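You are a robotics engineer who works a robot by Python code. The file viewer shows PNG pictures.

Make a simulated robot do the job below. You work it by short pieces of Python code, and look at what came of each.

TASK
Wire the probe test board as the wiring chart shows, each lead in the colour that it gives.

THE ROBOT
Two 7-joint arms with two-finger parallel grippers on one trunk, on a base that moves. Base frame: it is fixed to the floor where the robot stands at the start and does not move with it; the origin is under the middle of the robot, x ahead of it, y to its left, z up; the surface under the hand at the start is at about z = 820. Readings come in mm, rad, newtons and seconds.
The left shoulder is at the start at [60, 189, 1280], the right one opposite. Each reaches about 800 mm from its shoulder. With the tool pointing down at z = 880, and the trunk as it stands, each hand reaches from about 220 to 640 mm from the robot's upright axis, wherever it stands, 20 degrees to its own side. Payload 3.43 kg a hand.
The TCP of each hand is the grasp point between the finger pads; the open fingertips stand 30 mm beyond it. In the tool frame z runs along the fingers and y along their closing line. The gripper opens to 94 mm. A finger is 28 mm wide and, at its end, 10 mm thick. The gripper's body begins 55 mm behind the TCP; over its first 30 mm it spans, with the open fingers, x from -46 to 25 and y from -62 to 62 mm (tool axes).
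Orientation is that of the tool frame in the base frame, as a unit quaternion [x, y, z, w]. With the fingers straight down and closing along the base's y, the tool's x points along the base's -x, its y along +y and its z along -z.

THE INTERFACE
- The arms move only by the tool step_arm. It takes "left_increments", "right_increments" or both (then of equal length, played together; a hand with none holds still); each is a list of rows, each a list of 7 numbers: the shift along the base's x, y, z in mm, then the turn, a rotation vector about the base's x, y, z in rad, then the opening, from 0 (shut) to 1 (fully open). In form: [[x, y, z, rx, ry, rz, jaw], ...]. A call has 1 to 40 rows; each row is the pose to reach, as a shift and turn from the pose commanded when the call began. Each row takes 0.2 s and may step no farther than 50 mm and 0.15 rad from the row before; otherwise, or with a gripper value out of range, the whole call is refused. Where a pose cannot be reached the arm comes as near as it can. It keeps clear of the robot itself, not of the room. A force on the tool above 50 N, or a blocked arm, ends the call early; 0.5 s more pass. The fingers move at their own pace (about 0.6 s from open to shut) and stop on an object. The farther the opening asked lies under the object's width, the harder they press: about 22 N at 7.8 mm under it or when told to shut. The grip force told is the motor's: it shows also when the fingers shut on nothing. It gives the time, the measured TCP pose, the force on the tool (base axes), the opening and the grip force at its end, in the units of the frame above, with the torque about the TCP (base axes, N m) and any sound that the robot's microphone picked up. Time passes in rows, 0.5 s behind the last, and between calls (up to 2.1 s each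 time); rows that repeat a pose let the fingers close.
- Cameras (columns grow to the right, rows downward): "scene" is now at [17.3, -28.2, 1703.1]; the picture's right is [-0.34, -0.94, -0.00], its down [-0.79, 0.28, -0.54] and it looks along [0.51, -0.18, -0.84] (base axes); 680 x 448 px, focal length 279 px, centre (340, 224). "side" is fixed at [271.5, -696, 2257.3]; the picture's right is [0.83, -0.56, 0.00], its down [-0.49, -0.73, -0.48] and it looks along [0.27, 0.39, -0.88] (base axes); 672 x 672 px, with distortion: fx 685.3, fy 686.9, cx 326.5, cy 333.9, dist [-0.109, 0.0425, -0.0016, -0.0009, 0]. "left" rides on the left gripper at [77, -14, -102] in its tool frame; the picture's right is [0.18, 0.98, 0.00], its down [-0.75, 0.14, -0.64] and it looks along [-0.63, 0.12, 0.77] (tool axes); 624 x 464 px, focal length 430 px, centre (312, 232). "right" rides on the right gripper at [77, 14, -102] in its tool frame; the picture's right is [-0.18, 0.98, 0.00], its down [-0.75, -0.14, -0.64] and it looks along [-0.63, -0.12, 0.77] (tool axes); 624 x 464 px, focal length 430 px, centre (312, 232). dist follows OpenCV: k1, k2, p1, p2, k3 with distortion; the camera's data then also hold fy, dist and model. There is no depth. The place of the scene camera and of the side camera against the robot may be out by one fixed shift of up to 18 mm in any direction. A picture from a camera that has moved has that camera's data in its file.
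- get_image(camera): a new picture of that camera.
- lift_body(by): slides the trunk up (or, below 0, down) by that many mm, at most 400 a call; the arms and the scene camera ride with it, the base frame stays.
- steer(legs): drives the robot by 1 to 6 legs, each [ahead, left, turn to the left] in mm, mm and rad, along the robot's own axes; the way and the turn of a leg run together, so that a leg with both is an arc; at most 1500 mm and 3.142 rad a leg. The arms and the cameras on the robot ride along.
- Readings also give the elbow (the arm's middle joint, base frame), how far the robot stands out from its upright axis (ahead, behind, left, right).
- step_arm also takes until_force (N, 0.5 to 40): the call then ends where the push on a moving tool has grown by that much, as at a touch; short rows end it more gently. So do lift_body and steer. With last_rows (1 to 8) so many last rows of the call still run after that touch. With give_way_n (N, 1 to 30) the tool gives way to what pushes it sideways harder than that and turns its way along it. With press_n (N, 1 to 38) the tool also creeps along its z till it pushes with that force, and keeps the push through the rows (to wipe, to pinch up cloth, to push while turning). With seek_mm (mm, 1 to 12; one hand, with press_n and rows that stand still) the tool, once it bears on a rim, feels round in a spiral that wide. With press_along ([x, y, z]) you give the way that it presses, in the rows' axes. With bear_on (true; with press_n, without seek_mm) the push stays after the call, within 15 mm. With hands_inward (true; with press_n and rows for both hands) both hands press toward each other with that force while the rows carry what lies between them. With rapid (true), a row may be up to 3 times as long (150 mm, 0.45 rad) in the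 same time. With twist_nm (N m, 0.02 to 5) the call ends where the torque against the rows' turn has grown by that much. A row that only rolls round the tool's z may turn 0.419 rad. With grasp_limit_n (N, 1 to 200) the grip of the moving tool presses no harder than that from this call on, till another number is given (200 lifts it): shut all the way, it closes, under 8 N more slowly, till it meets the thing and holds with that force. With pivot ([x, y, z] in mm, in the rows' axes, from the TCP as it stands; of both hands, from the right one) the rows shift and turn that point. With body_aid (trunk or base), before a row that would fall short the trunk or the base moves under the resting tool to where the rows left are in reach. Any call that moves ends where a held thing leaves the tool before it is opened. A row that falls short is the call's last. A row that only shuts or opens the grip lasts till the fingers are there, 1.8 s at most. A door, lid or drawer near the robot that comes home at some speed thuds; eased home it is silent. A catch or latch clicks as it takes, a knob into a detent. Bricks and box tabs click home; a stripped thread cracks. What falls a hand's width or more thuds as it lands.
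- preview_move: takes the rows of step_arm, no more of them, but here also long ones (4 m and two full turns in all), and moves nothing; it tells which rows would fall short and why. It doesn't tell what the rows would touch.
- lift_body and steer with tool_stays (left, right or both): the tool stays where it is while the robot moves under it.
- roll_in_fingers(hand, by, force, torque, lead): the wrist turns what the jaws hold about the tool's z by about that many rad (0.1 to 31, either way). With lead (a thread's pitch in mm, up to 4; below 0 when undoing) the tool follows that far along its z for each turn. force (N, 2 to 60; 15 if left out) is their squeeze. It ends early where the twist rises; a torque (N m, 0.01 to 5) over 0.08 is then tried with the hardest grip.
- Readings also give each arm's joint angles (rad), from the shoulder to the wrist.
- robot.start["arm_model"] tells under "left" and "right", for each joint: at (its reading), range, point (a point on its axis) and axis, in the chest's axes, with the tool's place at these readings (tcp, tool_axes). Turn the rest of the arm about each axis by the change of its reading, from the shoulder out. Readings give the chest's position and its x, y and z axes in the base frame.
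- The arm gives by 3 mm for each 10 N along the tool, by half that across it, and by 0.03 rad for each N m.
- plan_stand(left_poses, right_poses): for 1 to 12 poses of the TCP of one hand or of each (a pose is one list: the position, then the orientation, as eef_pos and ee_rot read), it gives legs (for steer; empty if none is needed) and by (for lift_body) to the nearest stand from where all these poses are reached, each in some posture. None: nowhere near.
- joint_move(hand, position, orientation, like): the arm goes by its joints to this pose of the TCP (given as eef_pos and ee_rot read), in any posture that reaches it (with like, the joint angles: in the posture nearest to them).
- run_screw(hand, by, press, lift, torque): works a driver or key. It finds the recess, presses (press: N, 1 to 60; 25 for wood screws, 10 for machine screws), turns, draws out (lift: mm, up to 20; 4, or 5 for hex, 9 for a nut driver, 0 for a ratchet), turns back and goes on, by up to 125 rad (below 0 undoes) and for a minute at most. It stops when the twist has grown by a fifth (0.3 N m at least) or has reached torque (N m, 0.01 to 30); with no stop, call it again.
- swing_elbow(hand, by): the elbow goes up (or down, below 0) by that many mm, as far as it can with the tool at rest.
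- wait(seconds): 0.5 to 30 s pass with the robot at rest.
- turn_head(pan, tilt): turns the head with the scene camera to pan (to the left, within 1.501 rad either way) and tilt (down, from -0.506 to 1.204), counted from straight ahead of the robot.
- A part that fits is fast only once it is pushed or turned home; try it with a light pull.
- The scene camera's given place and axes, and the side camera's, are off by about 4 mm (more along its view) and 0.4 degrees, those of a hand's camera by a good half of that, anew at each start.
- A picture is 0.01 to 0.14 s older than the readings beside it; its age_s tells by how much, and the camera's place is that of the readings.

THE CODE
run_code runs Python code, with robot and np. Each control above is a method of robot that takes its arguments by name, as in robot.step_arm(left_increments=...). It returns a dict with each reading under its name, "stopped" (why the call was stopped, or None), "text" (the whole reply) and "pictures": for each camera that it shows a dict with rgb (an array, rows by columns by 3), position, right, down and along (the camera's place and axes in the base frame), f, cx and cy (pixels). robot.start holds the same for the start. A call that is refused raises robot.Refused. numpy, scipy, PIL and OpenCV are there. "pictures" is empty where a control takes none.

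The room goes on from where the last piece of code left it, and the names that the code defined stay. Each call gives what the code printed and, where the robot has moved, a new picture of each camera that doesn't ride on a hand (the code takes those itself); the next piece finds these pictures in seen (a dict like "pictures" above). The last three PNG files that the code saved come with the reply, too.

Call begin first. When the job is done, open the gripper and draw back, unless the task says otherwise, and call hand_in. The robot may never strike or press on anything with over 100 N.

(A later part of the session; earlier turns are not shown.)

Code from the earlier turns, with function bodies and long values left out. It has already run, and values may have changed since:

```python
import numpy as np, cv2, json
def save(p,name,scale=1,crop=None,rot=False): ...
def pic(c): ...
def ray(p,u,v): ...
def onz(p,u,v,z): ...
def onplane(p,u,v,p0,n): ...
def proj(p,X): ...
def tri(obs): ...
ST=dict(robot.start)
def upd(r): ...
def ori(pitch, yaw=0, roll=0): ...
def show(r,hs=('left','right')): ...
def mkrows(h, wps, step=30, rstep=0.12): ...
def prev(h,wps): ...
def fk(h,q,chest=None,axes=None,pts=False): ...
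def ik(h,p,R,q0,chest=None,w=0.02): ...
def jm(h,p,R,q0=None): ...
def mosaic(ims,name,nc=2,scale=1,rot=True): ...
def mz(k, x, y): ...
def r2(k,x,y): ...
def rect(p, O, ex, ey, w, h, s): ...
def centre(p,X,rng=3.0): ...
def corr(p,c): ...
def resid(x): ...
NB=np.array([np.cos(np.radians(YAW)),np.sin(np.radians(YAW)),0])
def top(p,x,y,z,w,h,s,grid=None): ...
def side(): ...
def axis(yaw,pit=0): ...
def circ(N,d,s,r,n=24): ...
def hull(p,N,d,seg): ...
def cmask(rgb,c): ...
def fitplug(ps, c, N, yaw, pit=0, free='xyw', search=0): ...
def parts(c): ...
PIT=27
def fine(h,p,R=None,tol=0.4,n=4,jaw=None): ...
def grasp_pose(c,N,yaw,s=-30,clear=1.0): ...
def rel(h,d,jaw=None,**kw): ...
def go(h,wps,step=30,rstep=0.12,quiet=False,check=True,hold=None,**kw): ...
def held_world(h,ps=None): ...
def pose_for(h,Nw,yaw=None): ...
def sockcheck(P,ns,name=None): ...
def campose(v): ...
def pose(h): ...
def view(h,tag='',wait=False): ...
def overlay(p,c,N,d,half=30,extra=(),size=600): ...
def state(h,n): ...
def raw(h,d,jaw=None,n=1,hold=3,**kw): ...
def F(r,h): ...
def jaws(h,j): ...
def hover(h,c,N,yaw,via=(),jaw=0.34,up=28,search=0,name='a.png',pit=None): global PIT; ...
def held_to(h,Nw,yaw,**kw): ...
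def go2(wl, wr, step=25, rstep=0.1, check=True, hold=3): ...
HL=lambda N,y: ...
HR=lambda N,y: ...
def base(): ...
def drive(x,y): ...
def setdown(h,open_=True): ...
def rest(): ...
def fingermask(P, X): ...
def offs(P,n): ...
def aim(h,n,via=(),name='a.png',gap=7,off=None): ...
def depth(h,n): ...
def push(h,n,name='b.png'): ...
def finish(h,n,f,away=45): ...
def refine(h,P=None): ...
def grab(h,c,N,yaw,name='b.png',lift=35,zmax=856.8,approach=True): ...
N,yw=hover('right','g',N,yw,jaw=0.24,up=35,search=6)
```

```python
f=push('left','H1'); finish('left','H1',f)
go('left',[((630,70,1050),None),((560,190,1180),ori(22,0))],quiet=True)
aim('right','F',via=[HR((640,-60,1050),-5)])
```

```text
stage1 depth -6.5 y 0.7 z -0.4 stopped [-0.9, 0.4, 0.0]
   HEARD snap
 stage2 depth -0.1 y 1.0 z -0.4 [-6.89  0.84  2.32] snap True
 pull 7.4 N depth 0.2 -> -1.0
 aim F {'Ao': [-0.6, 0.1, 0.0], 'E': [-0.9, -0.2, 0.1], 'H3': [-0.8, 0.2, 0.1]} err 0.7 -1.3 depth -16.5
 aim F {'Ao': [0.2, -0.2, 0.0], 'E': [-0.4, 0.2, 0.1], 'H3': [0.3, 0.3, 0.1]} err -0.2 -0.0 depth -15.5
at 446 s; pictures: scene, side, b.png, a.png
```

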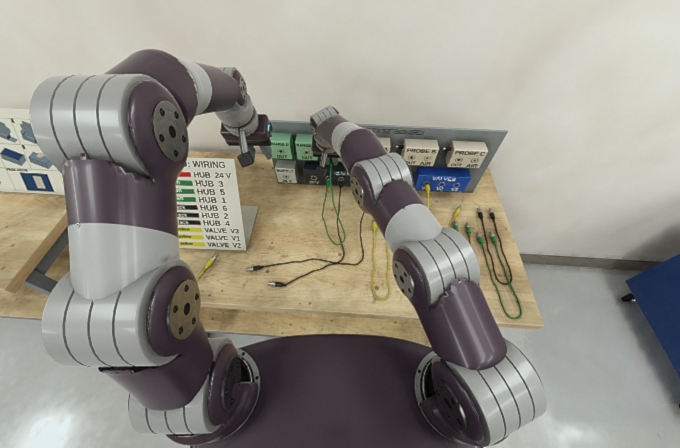

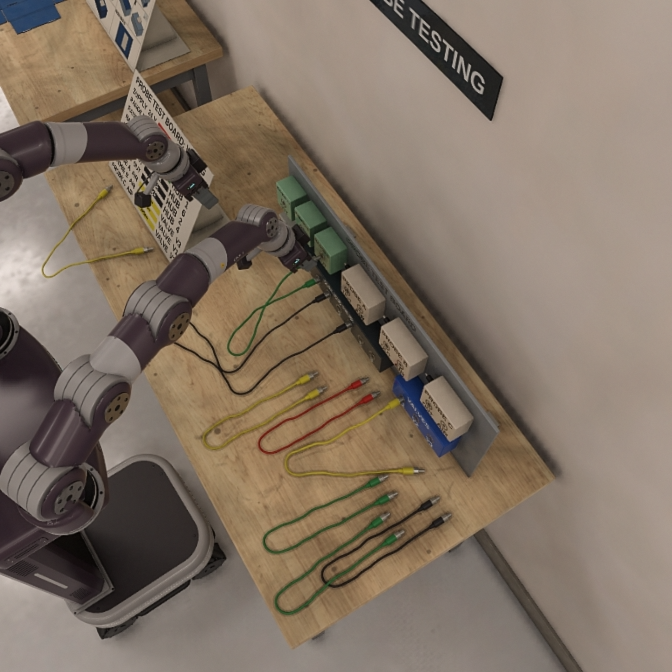

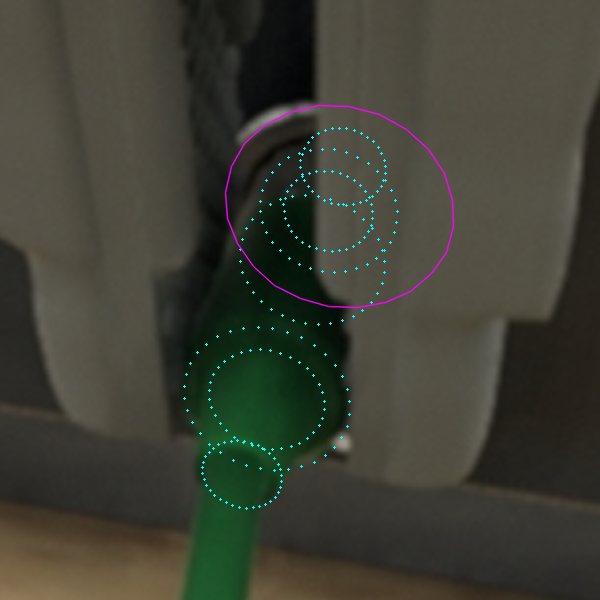

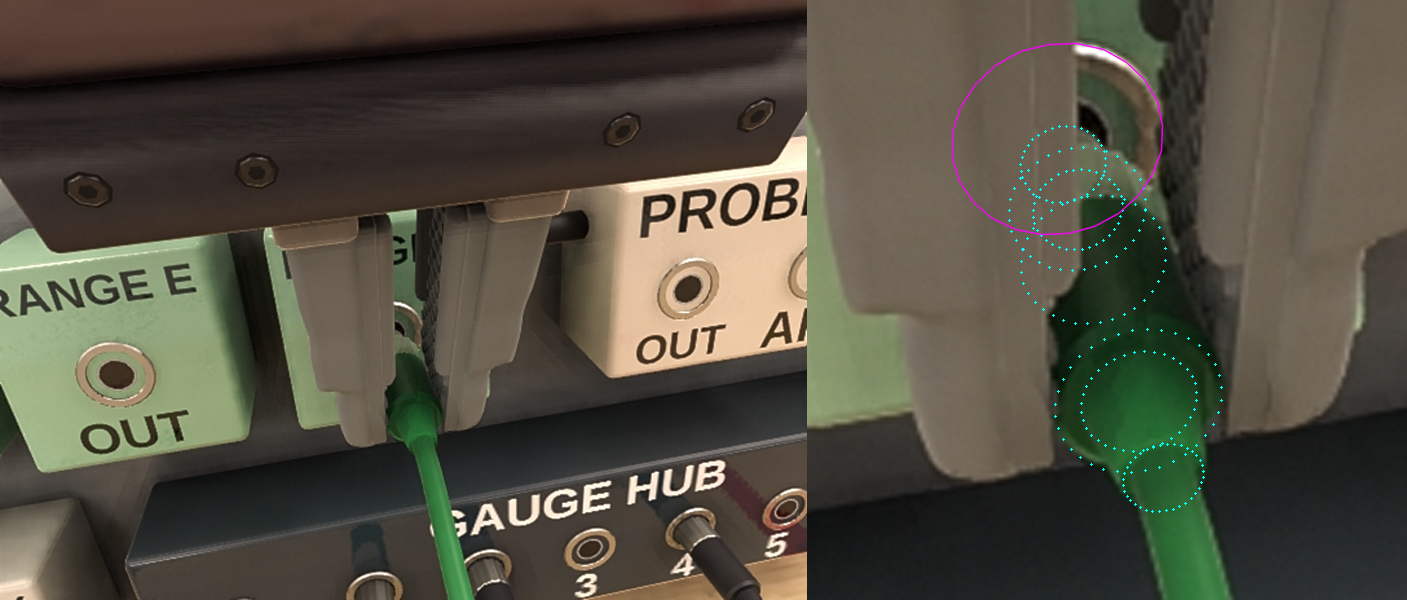

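```python
f=push('right','F'); finish('right','F',f)
go('right',[((600,-60,1130),None),((570,-200,1130),ori(25,0))],quiet=True)
save(pic('scene'),'c.png',3,(220,110,500,330))
drive(5,-235)
go('right',[((560,-400,1080),ori(25,0))],quiet=True)
N,yw=hover('left','r',(698,-209),-3,via=[((590,-190,1050),ori(PIT,0))],jaw=0.32,search=6)
```

```text
stage1 depth -6.0 y -1.3 z 1.4 stopped [-2.3, 0.7, 0.0]
   HEARD snap
 stage2 depth 0.1 y -1.0 z 1.9 [-8.35  1.94 -0.36] snap True
 pull 4.2 N depth -1.9 -> -1.6
base [7.1, -229.5, 0.006] None 
left plug [ 697.6 -209.5  829.2] yaw -6.0 score 236 [-0.321, 1.225, 0.377, 0.747, -0.349, 0.356, 0.564]
at 469 s; pictures: scene, side, b.png, c.png, a.png
```

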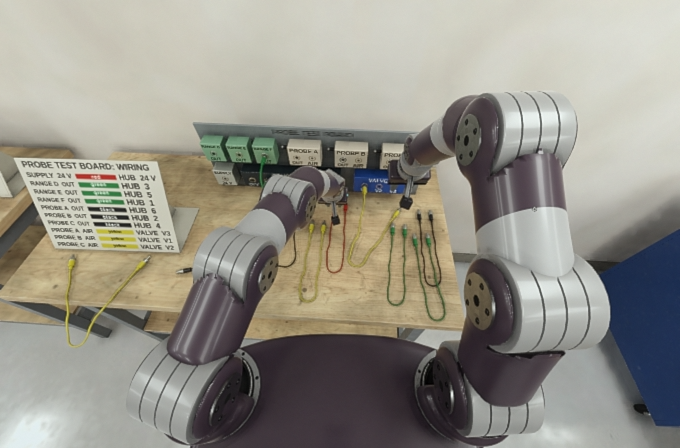

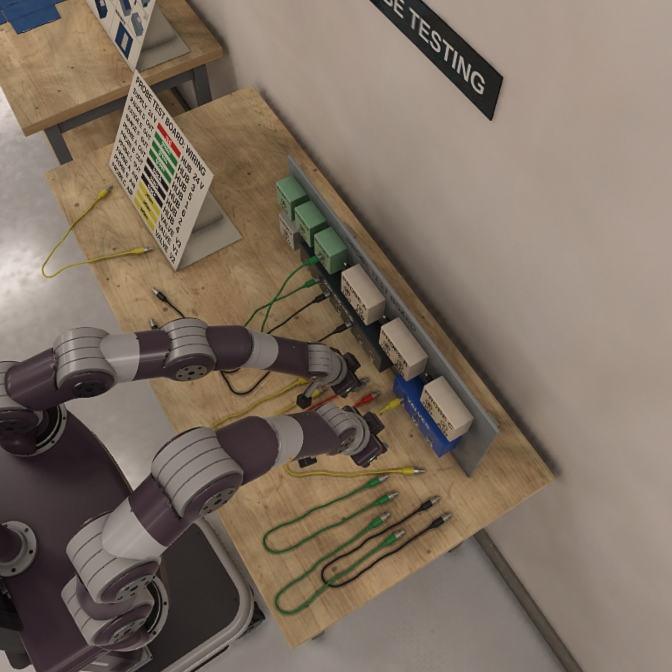

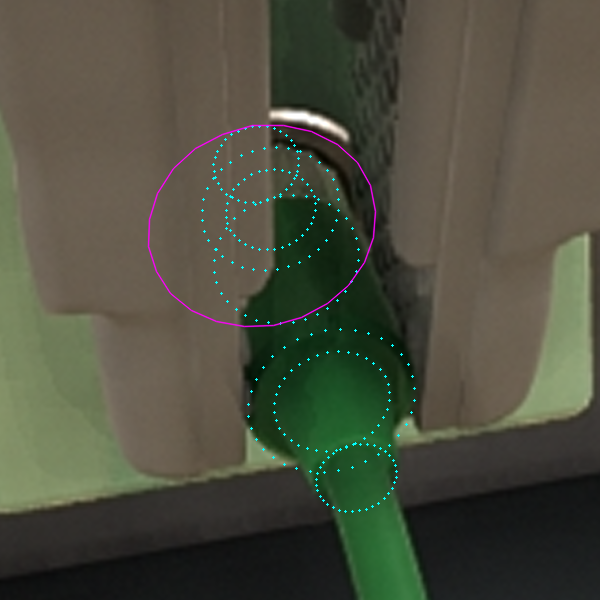

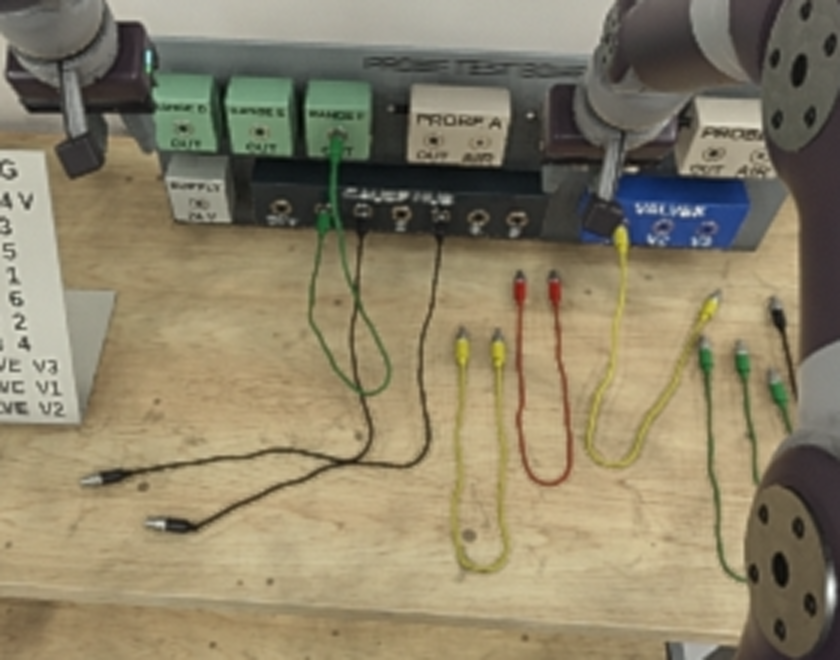

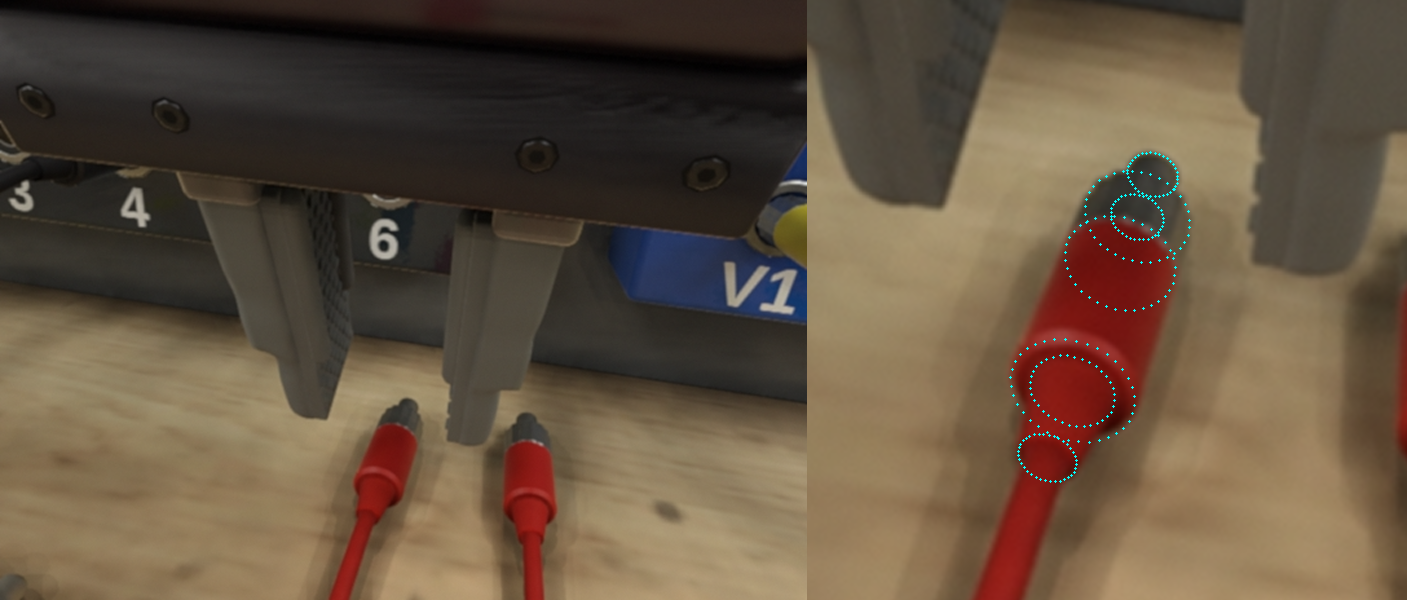

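```python
grab('left','r',N,yw)
go('left',[HL((680,-170,930),5),HL((640,-85,965),10)],step=15)
N,yw=hover('right','r',(696,-252),-3,via=[((600,-265,1000),ori(PIT,0))],jaw=0.3,up=32,search=9)
```

```text
touch z 852.3 stopped [0.4, 0.3, 0.3]
width 13.3 fw 31.5 down 24.1
 seat shift -0.6
t 480.2 stopped None
  left [609.3, -92.8, 990.1] pitch 27.1 roll 0.1 yaw 10.2 F [0.1, 0.1, -0.4] T [0.01, -0.01, 0.0] w 13.3 g 21.6
right plug [ 697.9 -240.   829.2] yaw 1.3 score 231 [-0.335, 1.208, 0.394, 0.752, -0.489, 0.384, 0.806]
at 483 s; pictures: scene, side, b.png, a.png
```

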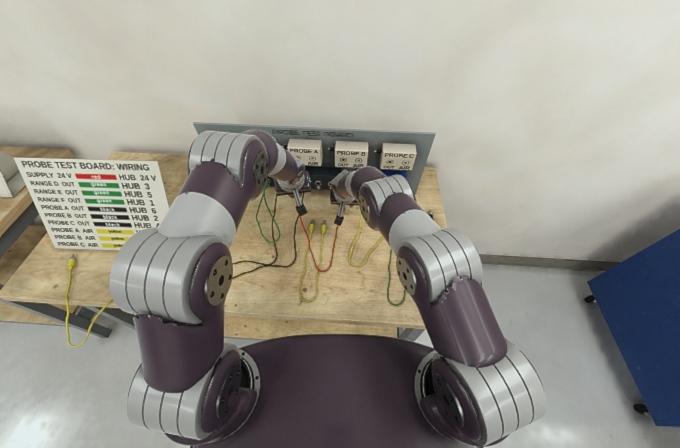

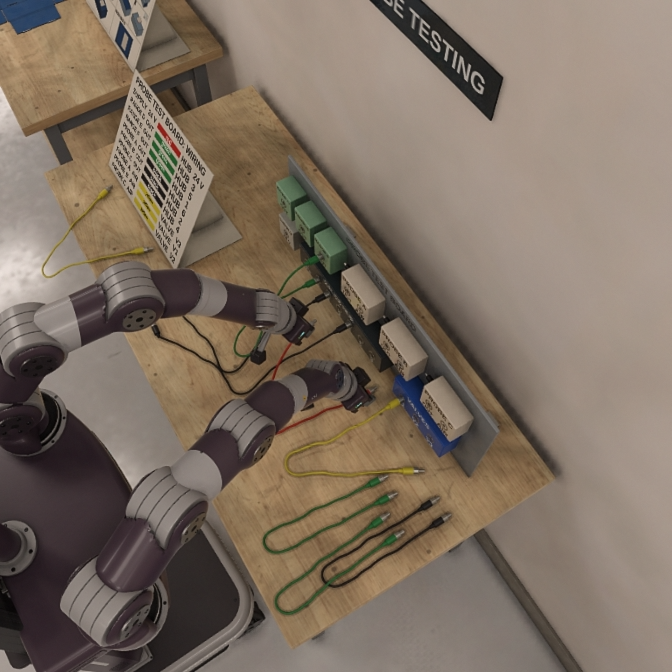

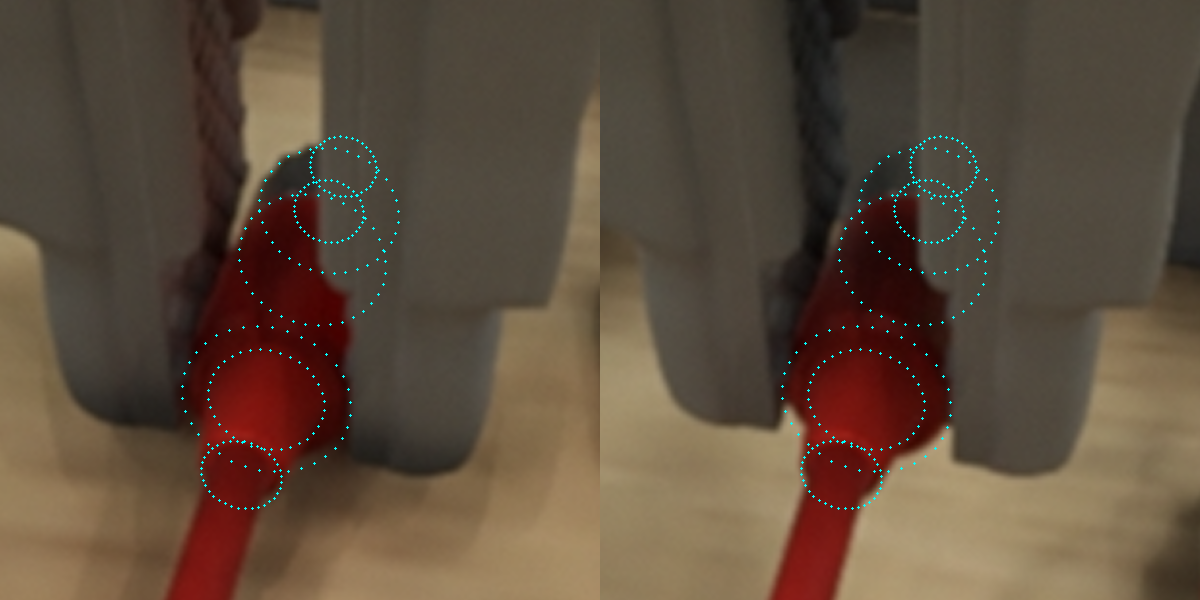

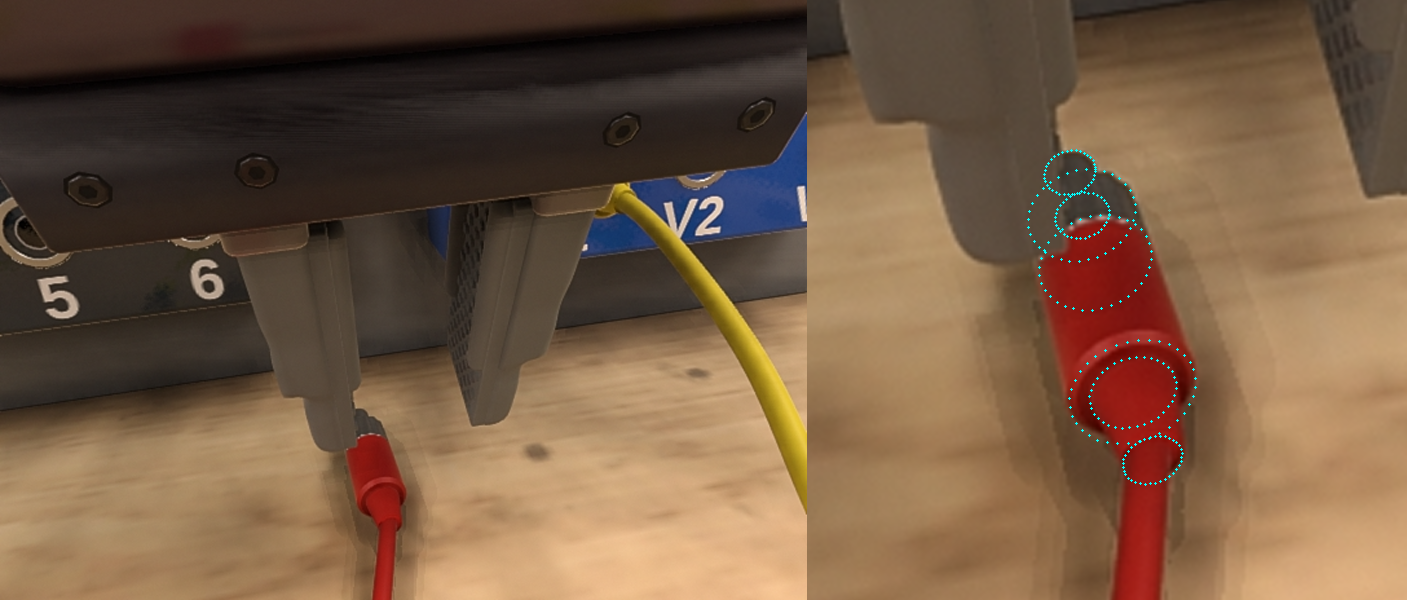

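```python
grab('right','r',N,yw)
go2([HL((620,-95,1050),8),HL((595,-110,1135),5)],[HR((670,-255,960),-3),HR((595,-290,1135),-6)],step=18)
drive(5,70)
save(pic('scene'),'c.png',3,(200,110,480,330))
```

```text
touch z 853.3 stopped [-1.4, -0.5, 1.3]
width 13.5 fw 33.7 down 25.1
 seat shift -0.6
t 494.8 stopped None
  left [562.2, -115.9, 1161.1] pitch 27.2 roll -0.2 yaw 5.1 F [0.3, -0.1, -0.1] T [-0.02, -0.03, 0.0] w 13.3 g 22.4
  right [561.5, -287.8, 1161.5] pitch 27.2 roll -0.2 yaw -6.1 F [0.4, -0.1, -0.8] T [0.04, 0.01, 0.01] w 13.5 g 22.2
   [-0.206, 0.232, 0.504, 1.445, -0.264, 0.515, 0.49] [-0.339, 0.279, 0.478, 1.398, -0.377, 0.583, 0.724] 
base [6.9, 65.1, 0.001] None
at 497 s; pictures: scene, side, b.png, c.png
```

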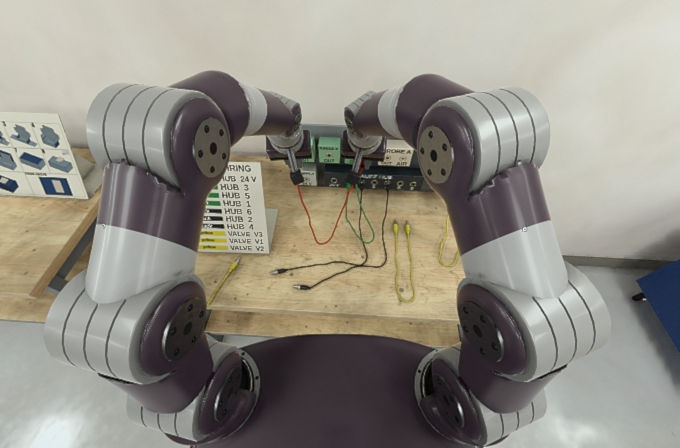

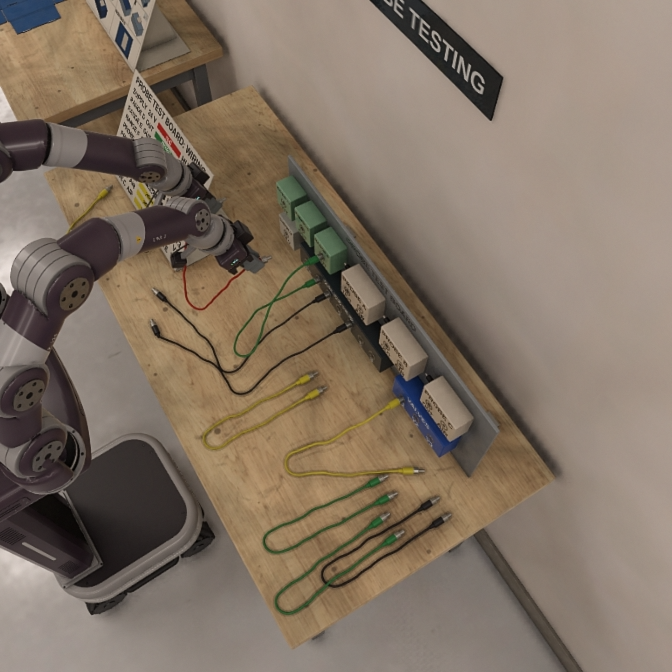

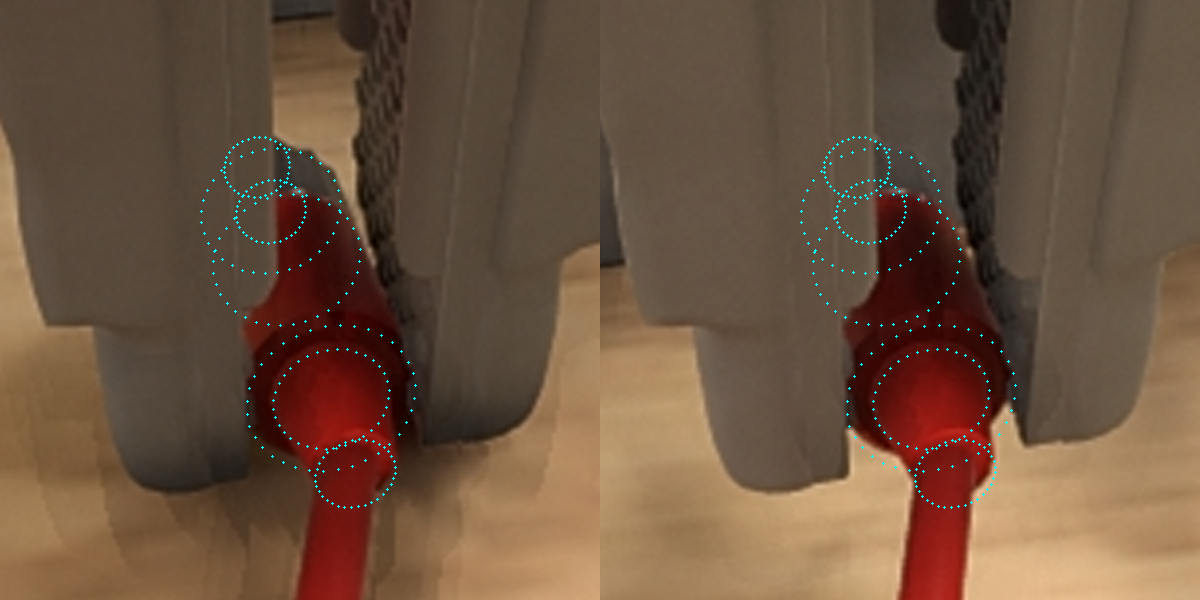

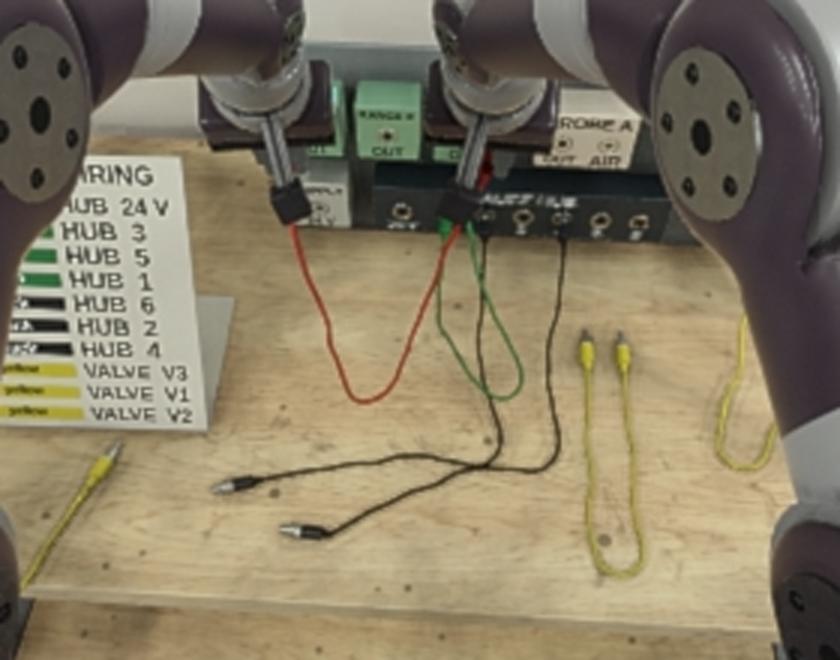

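```python
go2([HL((670,188,1000),-2)],[HR((630,10,1110),-5)],step=20)
aim('left','S')
```

```text
t 499.7 stopped None
  left [638.2, 187.2, 1024.3] pitch 27.1 roll -0.1 yaw -2.0 F [0.0, 1.0, -1.3] T [-0.01, -0.01, -0.04] w 13.3 g 21.8
  right [596.5, 11.7, 1133.5] pitch 27.3 roll 0.1 yaw -5.1 F [-0.1, 0.2, 0.0] T [-0.05, 0.01, -0.04] w 13.5 g 22.3
   [-0.134, 0.696, 0.489, 1.15, -0.14, 0.337, 0.222] [-0.318, 0.44, 0.447, 1.267, -0.344, 0.567, 0.656] 
 aim S {'H24': [1.1, 1.3, 0.1]} err 1.3 0.1 depth -15.4
 aim S {'H24': [1.2, 0.7, 0.1]} err -0.9 0.3 depth -15.5
 aim S {'H24': [0.2, -0.3, 0.1]} err -0.6 -1.1 depth -16.0
 aim S {'H24': [-0.7, 0.9, 0.1]} err 0.0 -0.9 depth -16.2
at 506 s; pictures: scene, side, a.png
```

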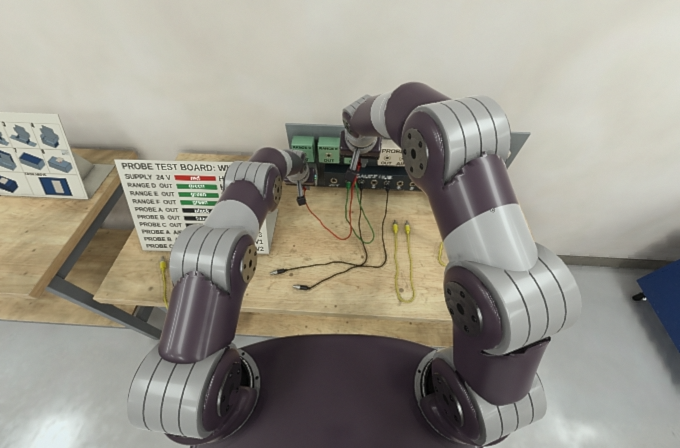

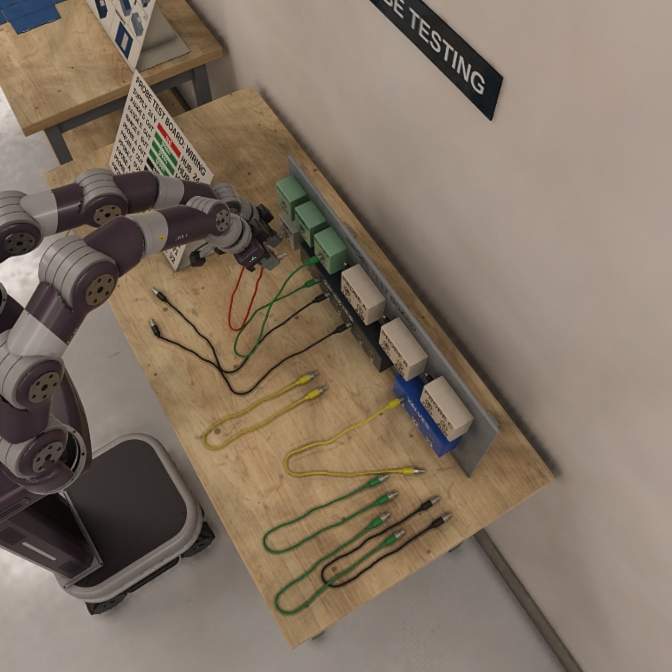

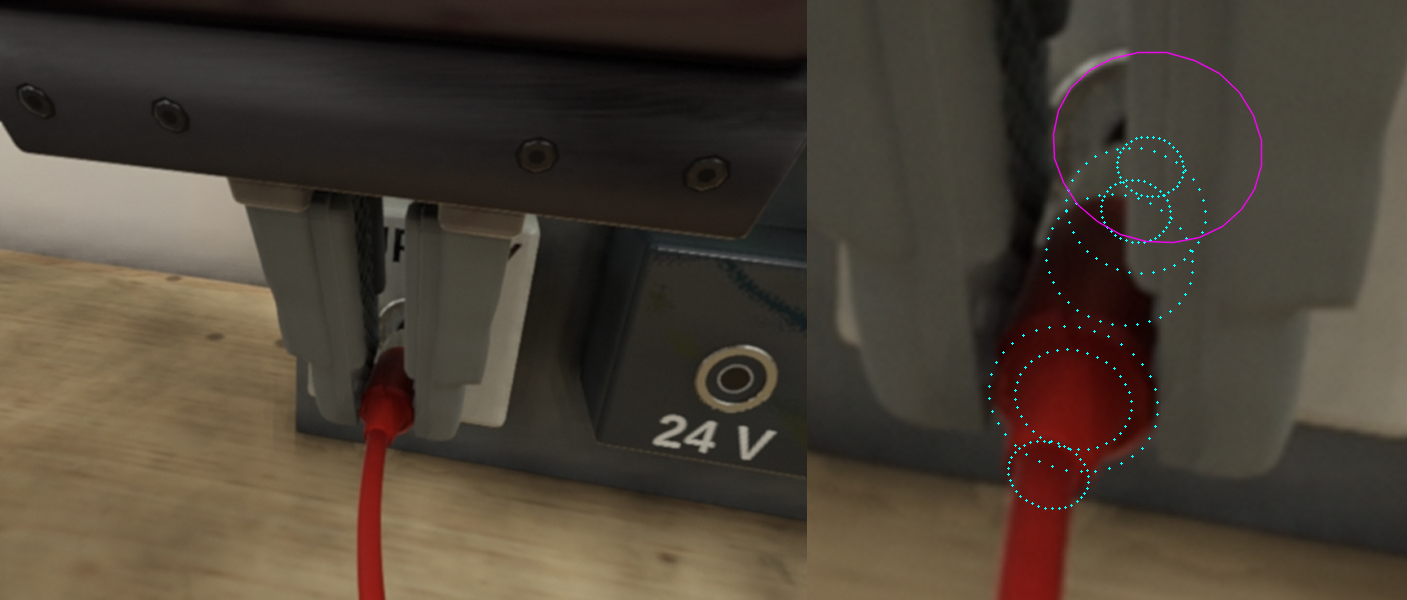

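```python
f=push('left','S'); finish('left','S',f)
go('left',[((630,195,1060),None),((560,215,1170),ori(22,0)),((500,300,1230),ori(18,0))],quiet=True)
aim('right','H24',via=[HR((650,105,1090),-3),HR((670,105,930),-3)])
```

```text
stage1 depth -7.5 y 1.5 z 1.9 stopped [1.9, 2.3, 1.1]
   HEARD snap
 stage2 depth -2.7 y 1.6 z 1.4 [-6.29  2.39  2.52] snap True
 pull 3.8 N depth -2.1 -> -3.1
 aim H24 {} err -0.2 0.4 depth -16.6
at 528 s; pictures: scene, side, b.png, a.png
```

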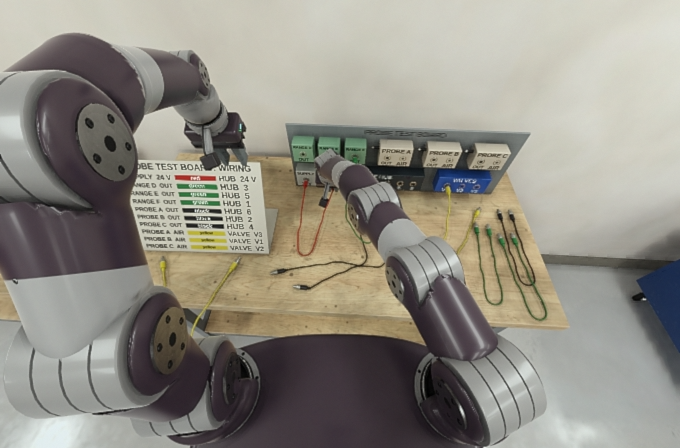

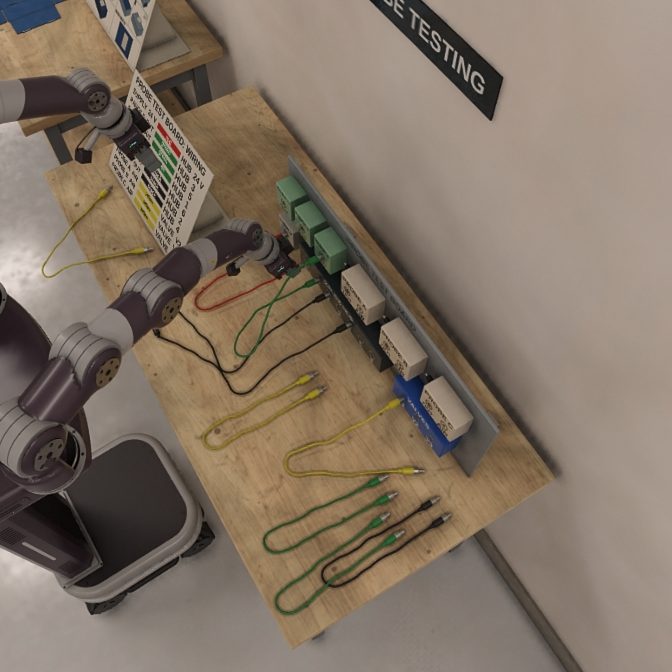

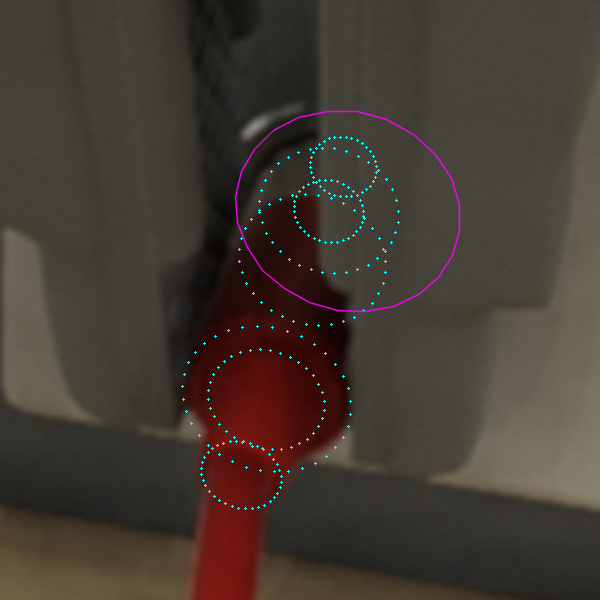

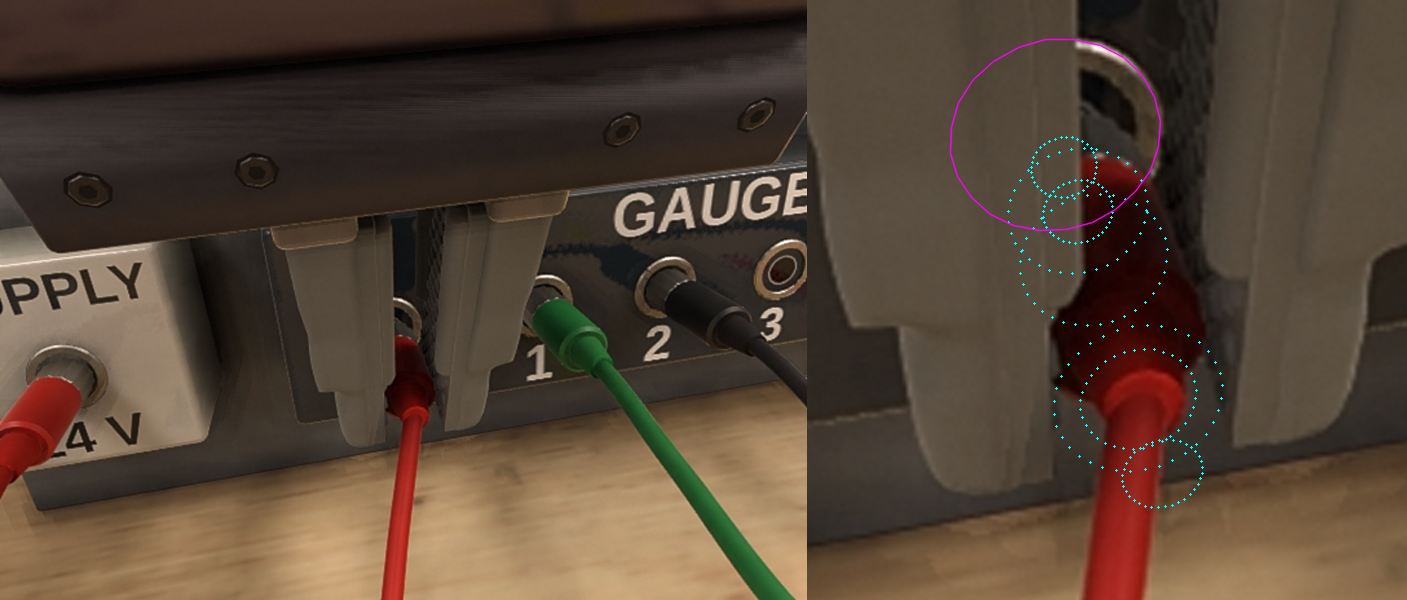

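```python
h='right'
r=upd(robot.wait(seconds=0.6)); show(r,(h,))
Pa=view(h)
r=raw(h,-NB*25,n=5); show(r,(h,))
Pb=view(h)
def crop(P,k=6,box=(265,95,355,225)):
    x0,y0,x1,y1=box; im=cv2.resize(P['rgb'][y0:y1,x0:x1],None,fx=k,fy=k,interpolation=cv2.INTER_CUBIC)[::-1,::-1]
    return (255*(im/255.)**.65).astype(np.uint8)
save(np.hstack([crop(Pa),crop(Pb)]),'a.png')
Ps=side(); Nw,d=held_world(h); save(overlay(Ps,'r',Nw,d,half=70),'b.png')
```

```text
t 528.4 stopped None
  right [688.1, 88.1, 930.0] pitch 27.1 roll -0.1 yaw -3.6 F [-0.8, 0.1, -2.5] T [0.02, 0.14, 0.0] w 13.6 g 22.2
t 530.1 stopped None
  right [662.6, 90.6, 931.0] pitch 27.3 roll -0.1 yaw -3.4 F [0.1, -1.1, -0.4] T [0.0, 0.0, 0.01] w 13.6 g 22.1
at 530 s; pictures: scene, side, a.png, b.png
```

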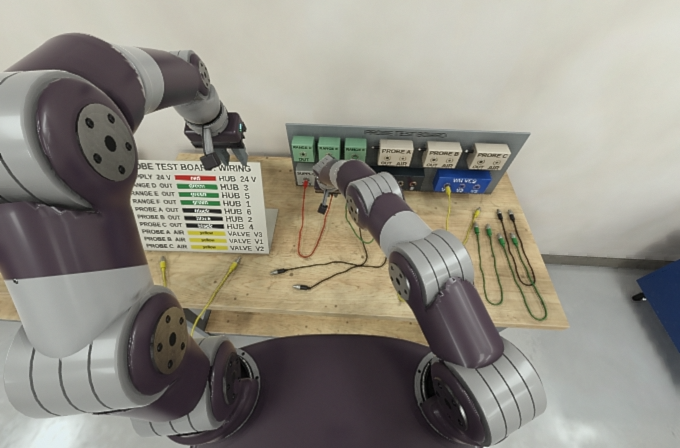

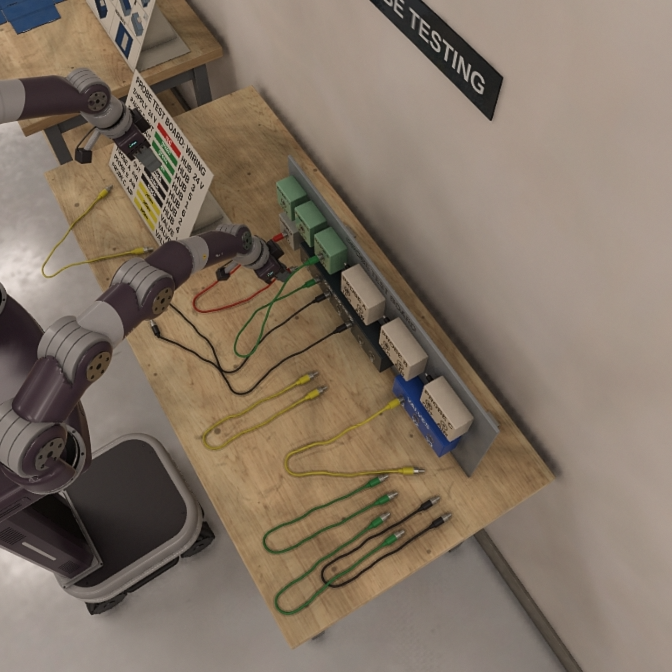

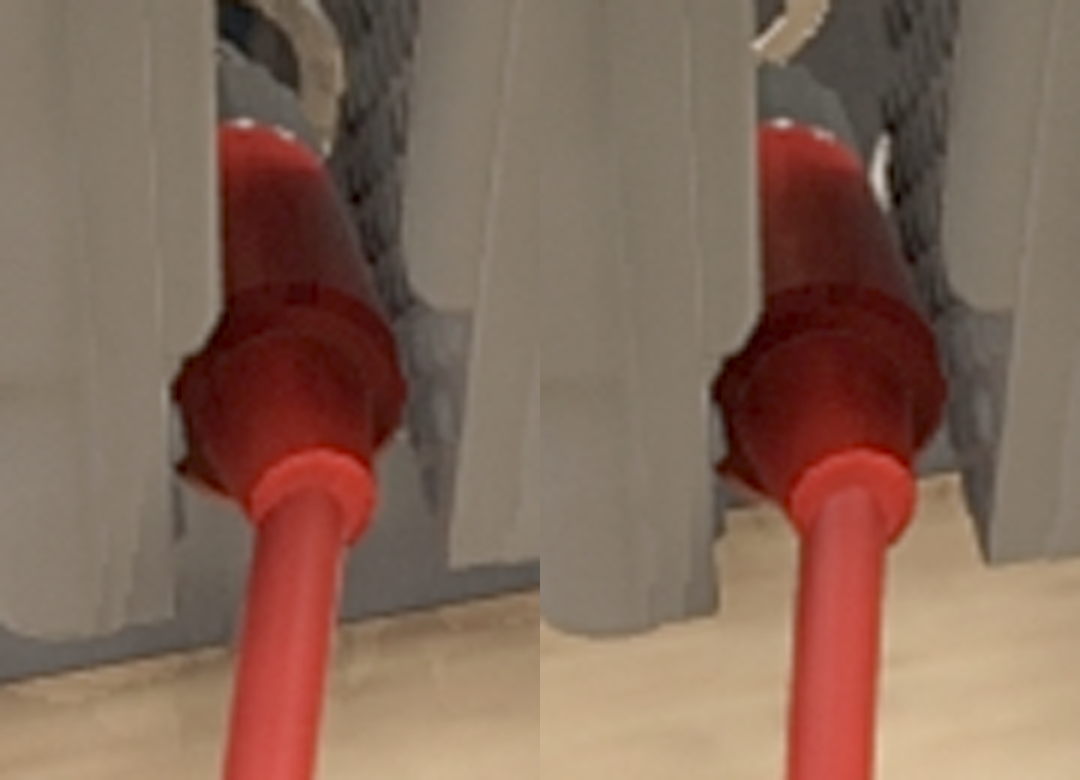

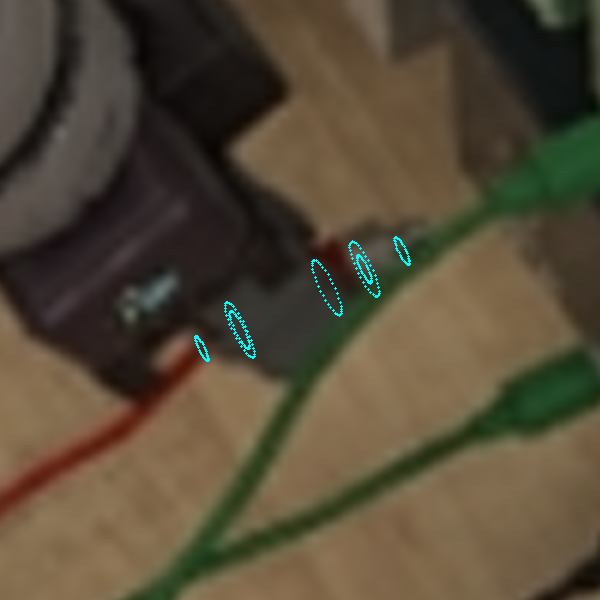

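```python
go('right',[HR((670,103,930),-3),HR((650,103,1090),-3),HR((640,50,1130),10)],step=20,quiet=True)
go('left',[((590,240,1195),ori(24,-65),1.0)]); print(ST['left_joint angles'])
Pl=view('left'); Pr=view('right'); Nw,d=held_world('right',Pr['pose'])
save(Pl,'a.png',1.6,rot=True); save(np.hstack([overlay(Pl,'r',Nw,d,half=55),overlay(Pr,'r',Nw,d)]),'b.png')
```

```text
Traceback (most recent call last):
  File "code65", line 3, in <module>
    go('left',[((590,240,1195),ori(24,-65),1.0)]); print(ST['left_joint angles'])
    ~~^^^^^^^^^^^^^^^^^^^^^^^^^^^^^^^^^^^^^^^^^^^
  File "code22", line 10, in go
    if 'every row is in reach' not in t: raise RuntimeError(t)
                                         ^^^^^^^^^^^^^^^^^^^^^
RuntimeError: left hand would fall short: row 8, 9, 10, 11, 12, 13 (row 8: joint 6 at its end (1 is at the shoulder); short by 5.0 mm and 0.052 rad; another posture of the arm reaches the last pose; with body_aid the robot looks for a place from which the rows are in reach)
at 534 s; pictures: scene, side
```

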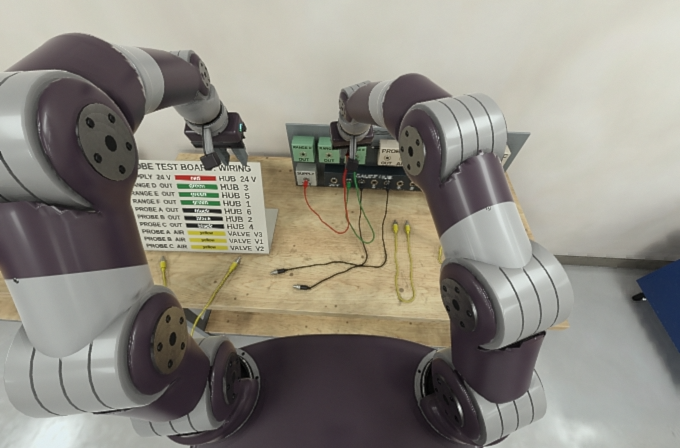

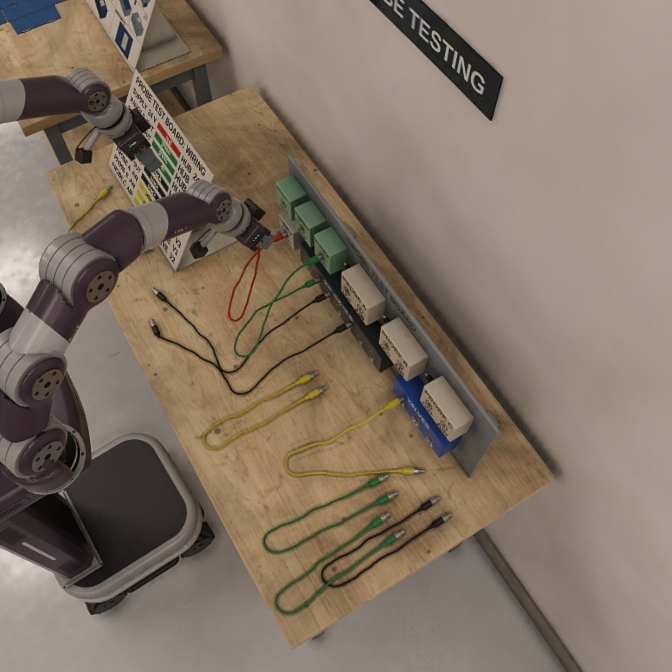

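```python
go('right',[HR((640,70,1135),30)],step=20,quiet=True)
go('left',[((520,215,1185),ori(32,-42),1.0)]); print(ST['left_joint angles'])
Pl=view('left'); Pr=view('right'); Nw,d=held_world('right',Pr['pose'])
save(Pl,'a.png',1.6,rot=True); save(np.hstack([overlay(Pl,'r',Nw,d,half=55),overlay(Pr,'r',Nw,d)]),'b.png')
```

```text
t 538.1 stopped None
  left [519.7, 214.3, 1186.9] pitch 31.8 roll -0.2 yaw -42.4 F [0.0, 0.5, 0.8] T [0.0, -0.01, -0.03] w 94.0 g 0.0
[0.087, 0.061, 0.571, 1.546, 0.67, 0.679, -1.293]
at 538 s; pictures: scene, side, a.png, b.png
```

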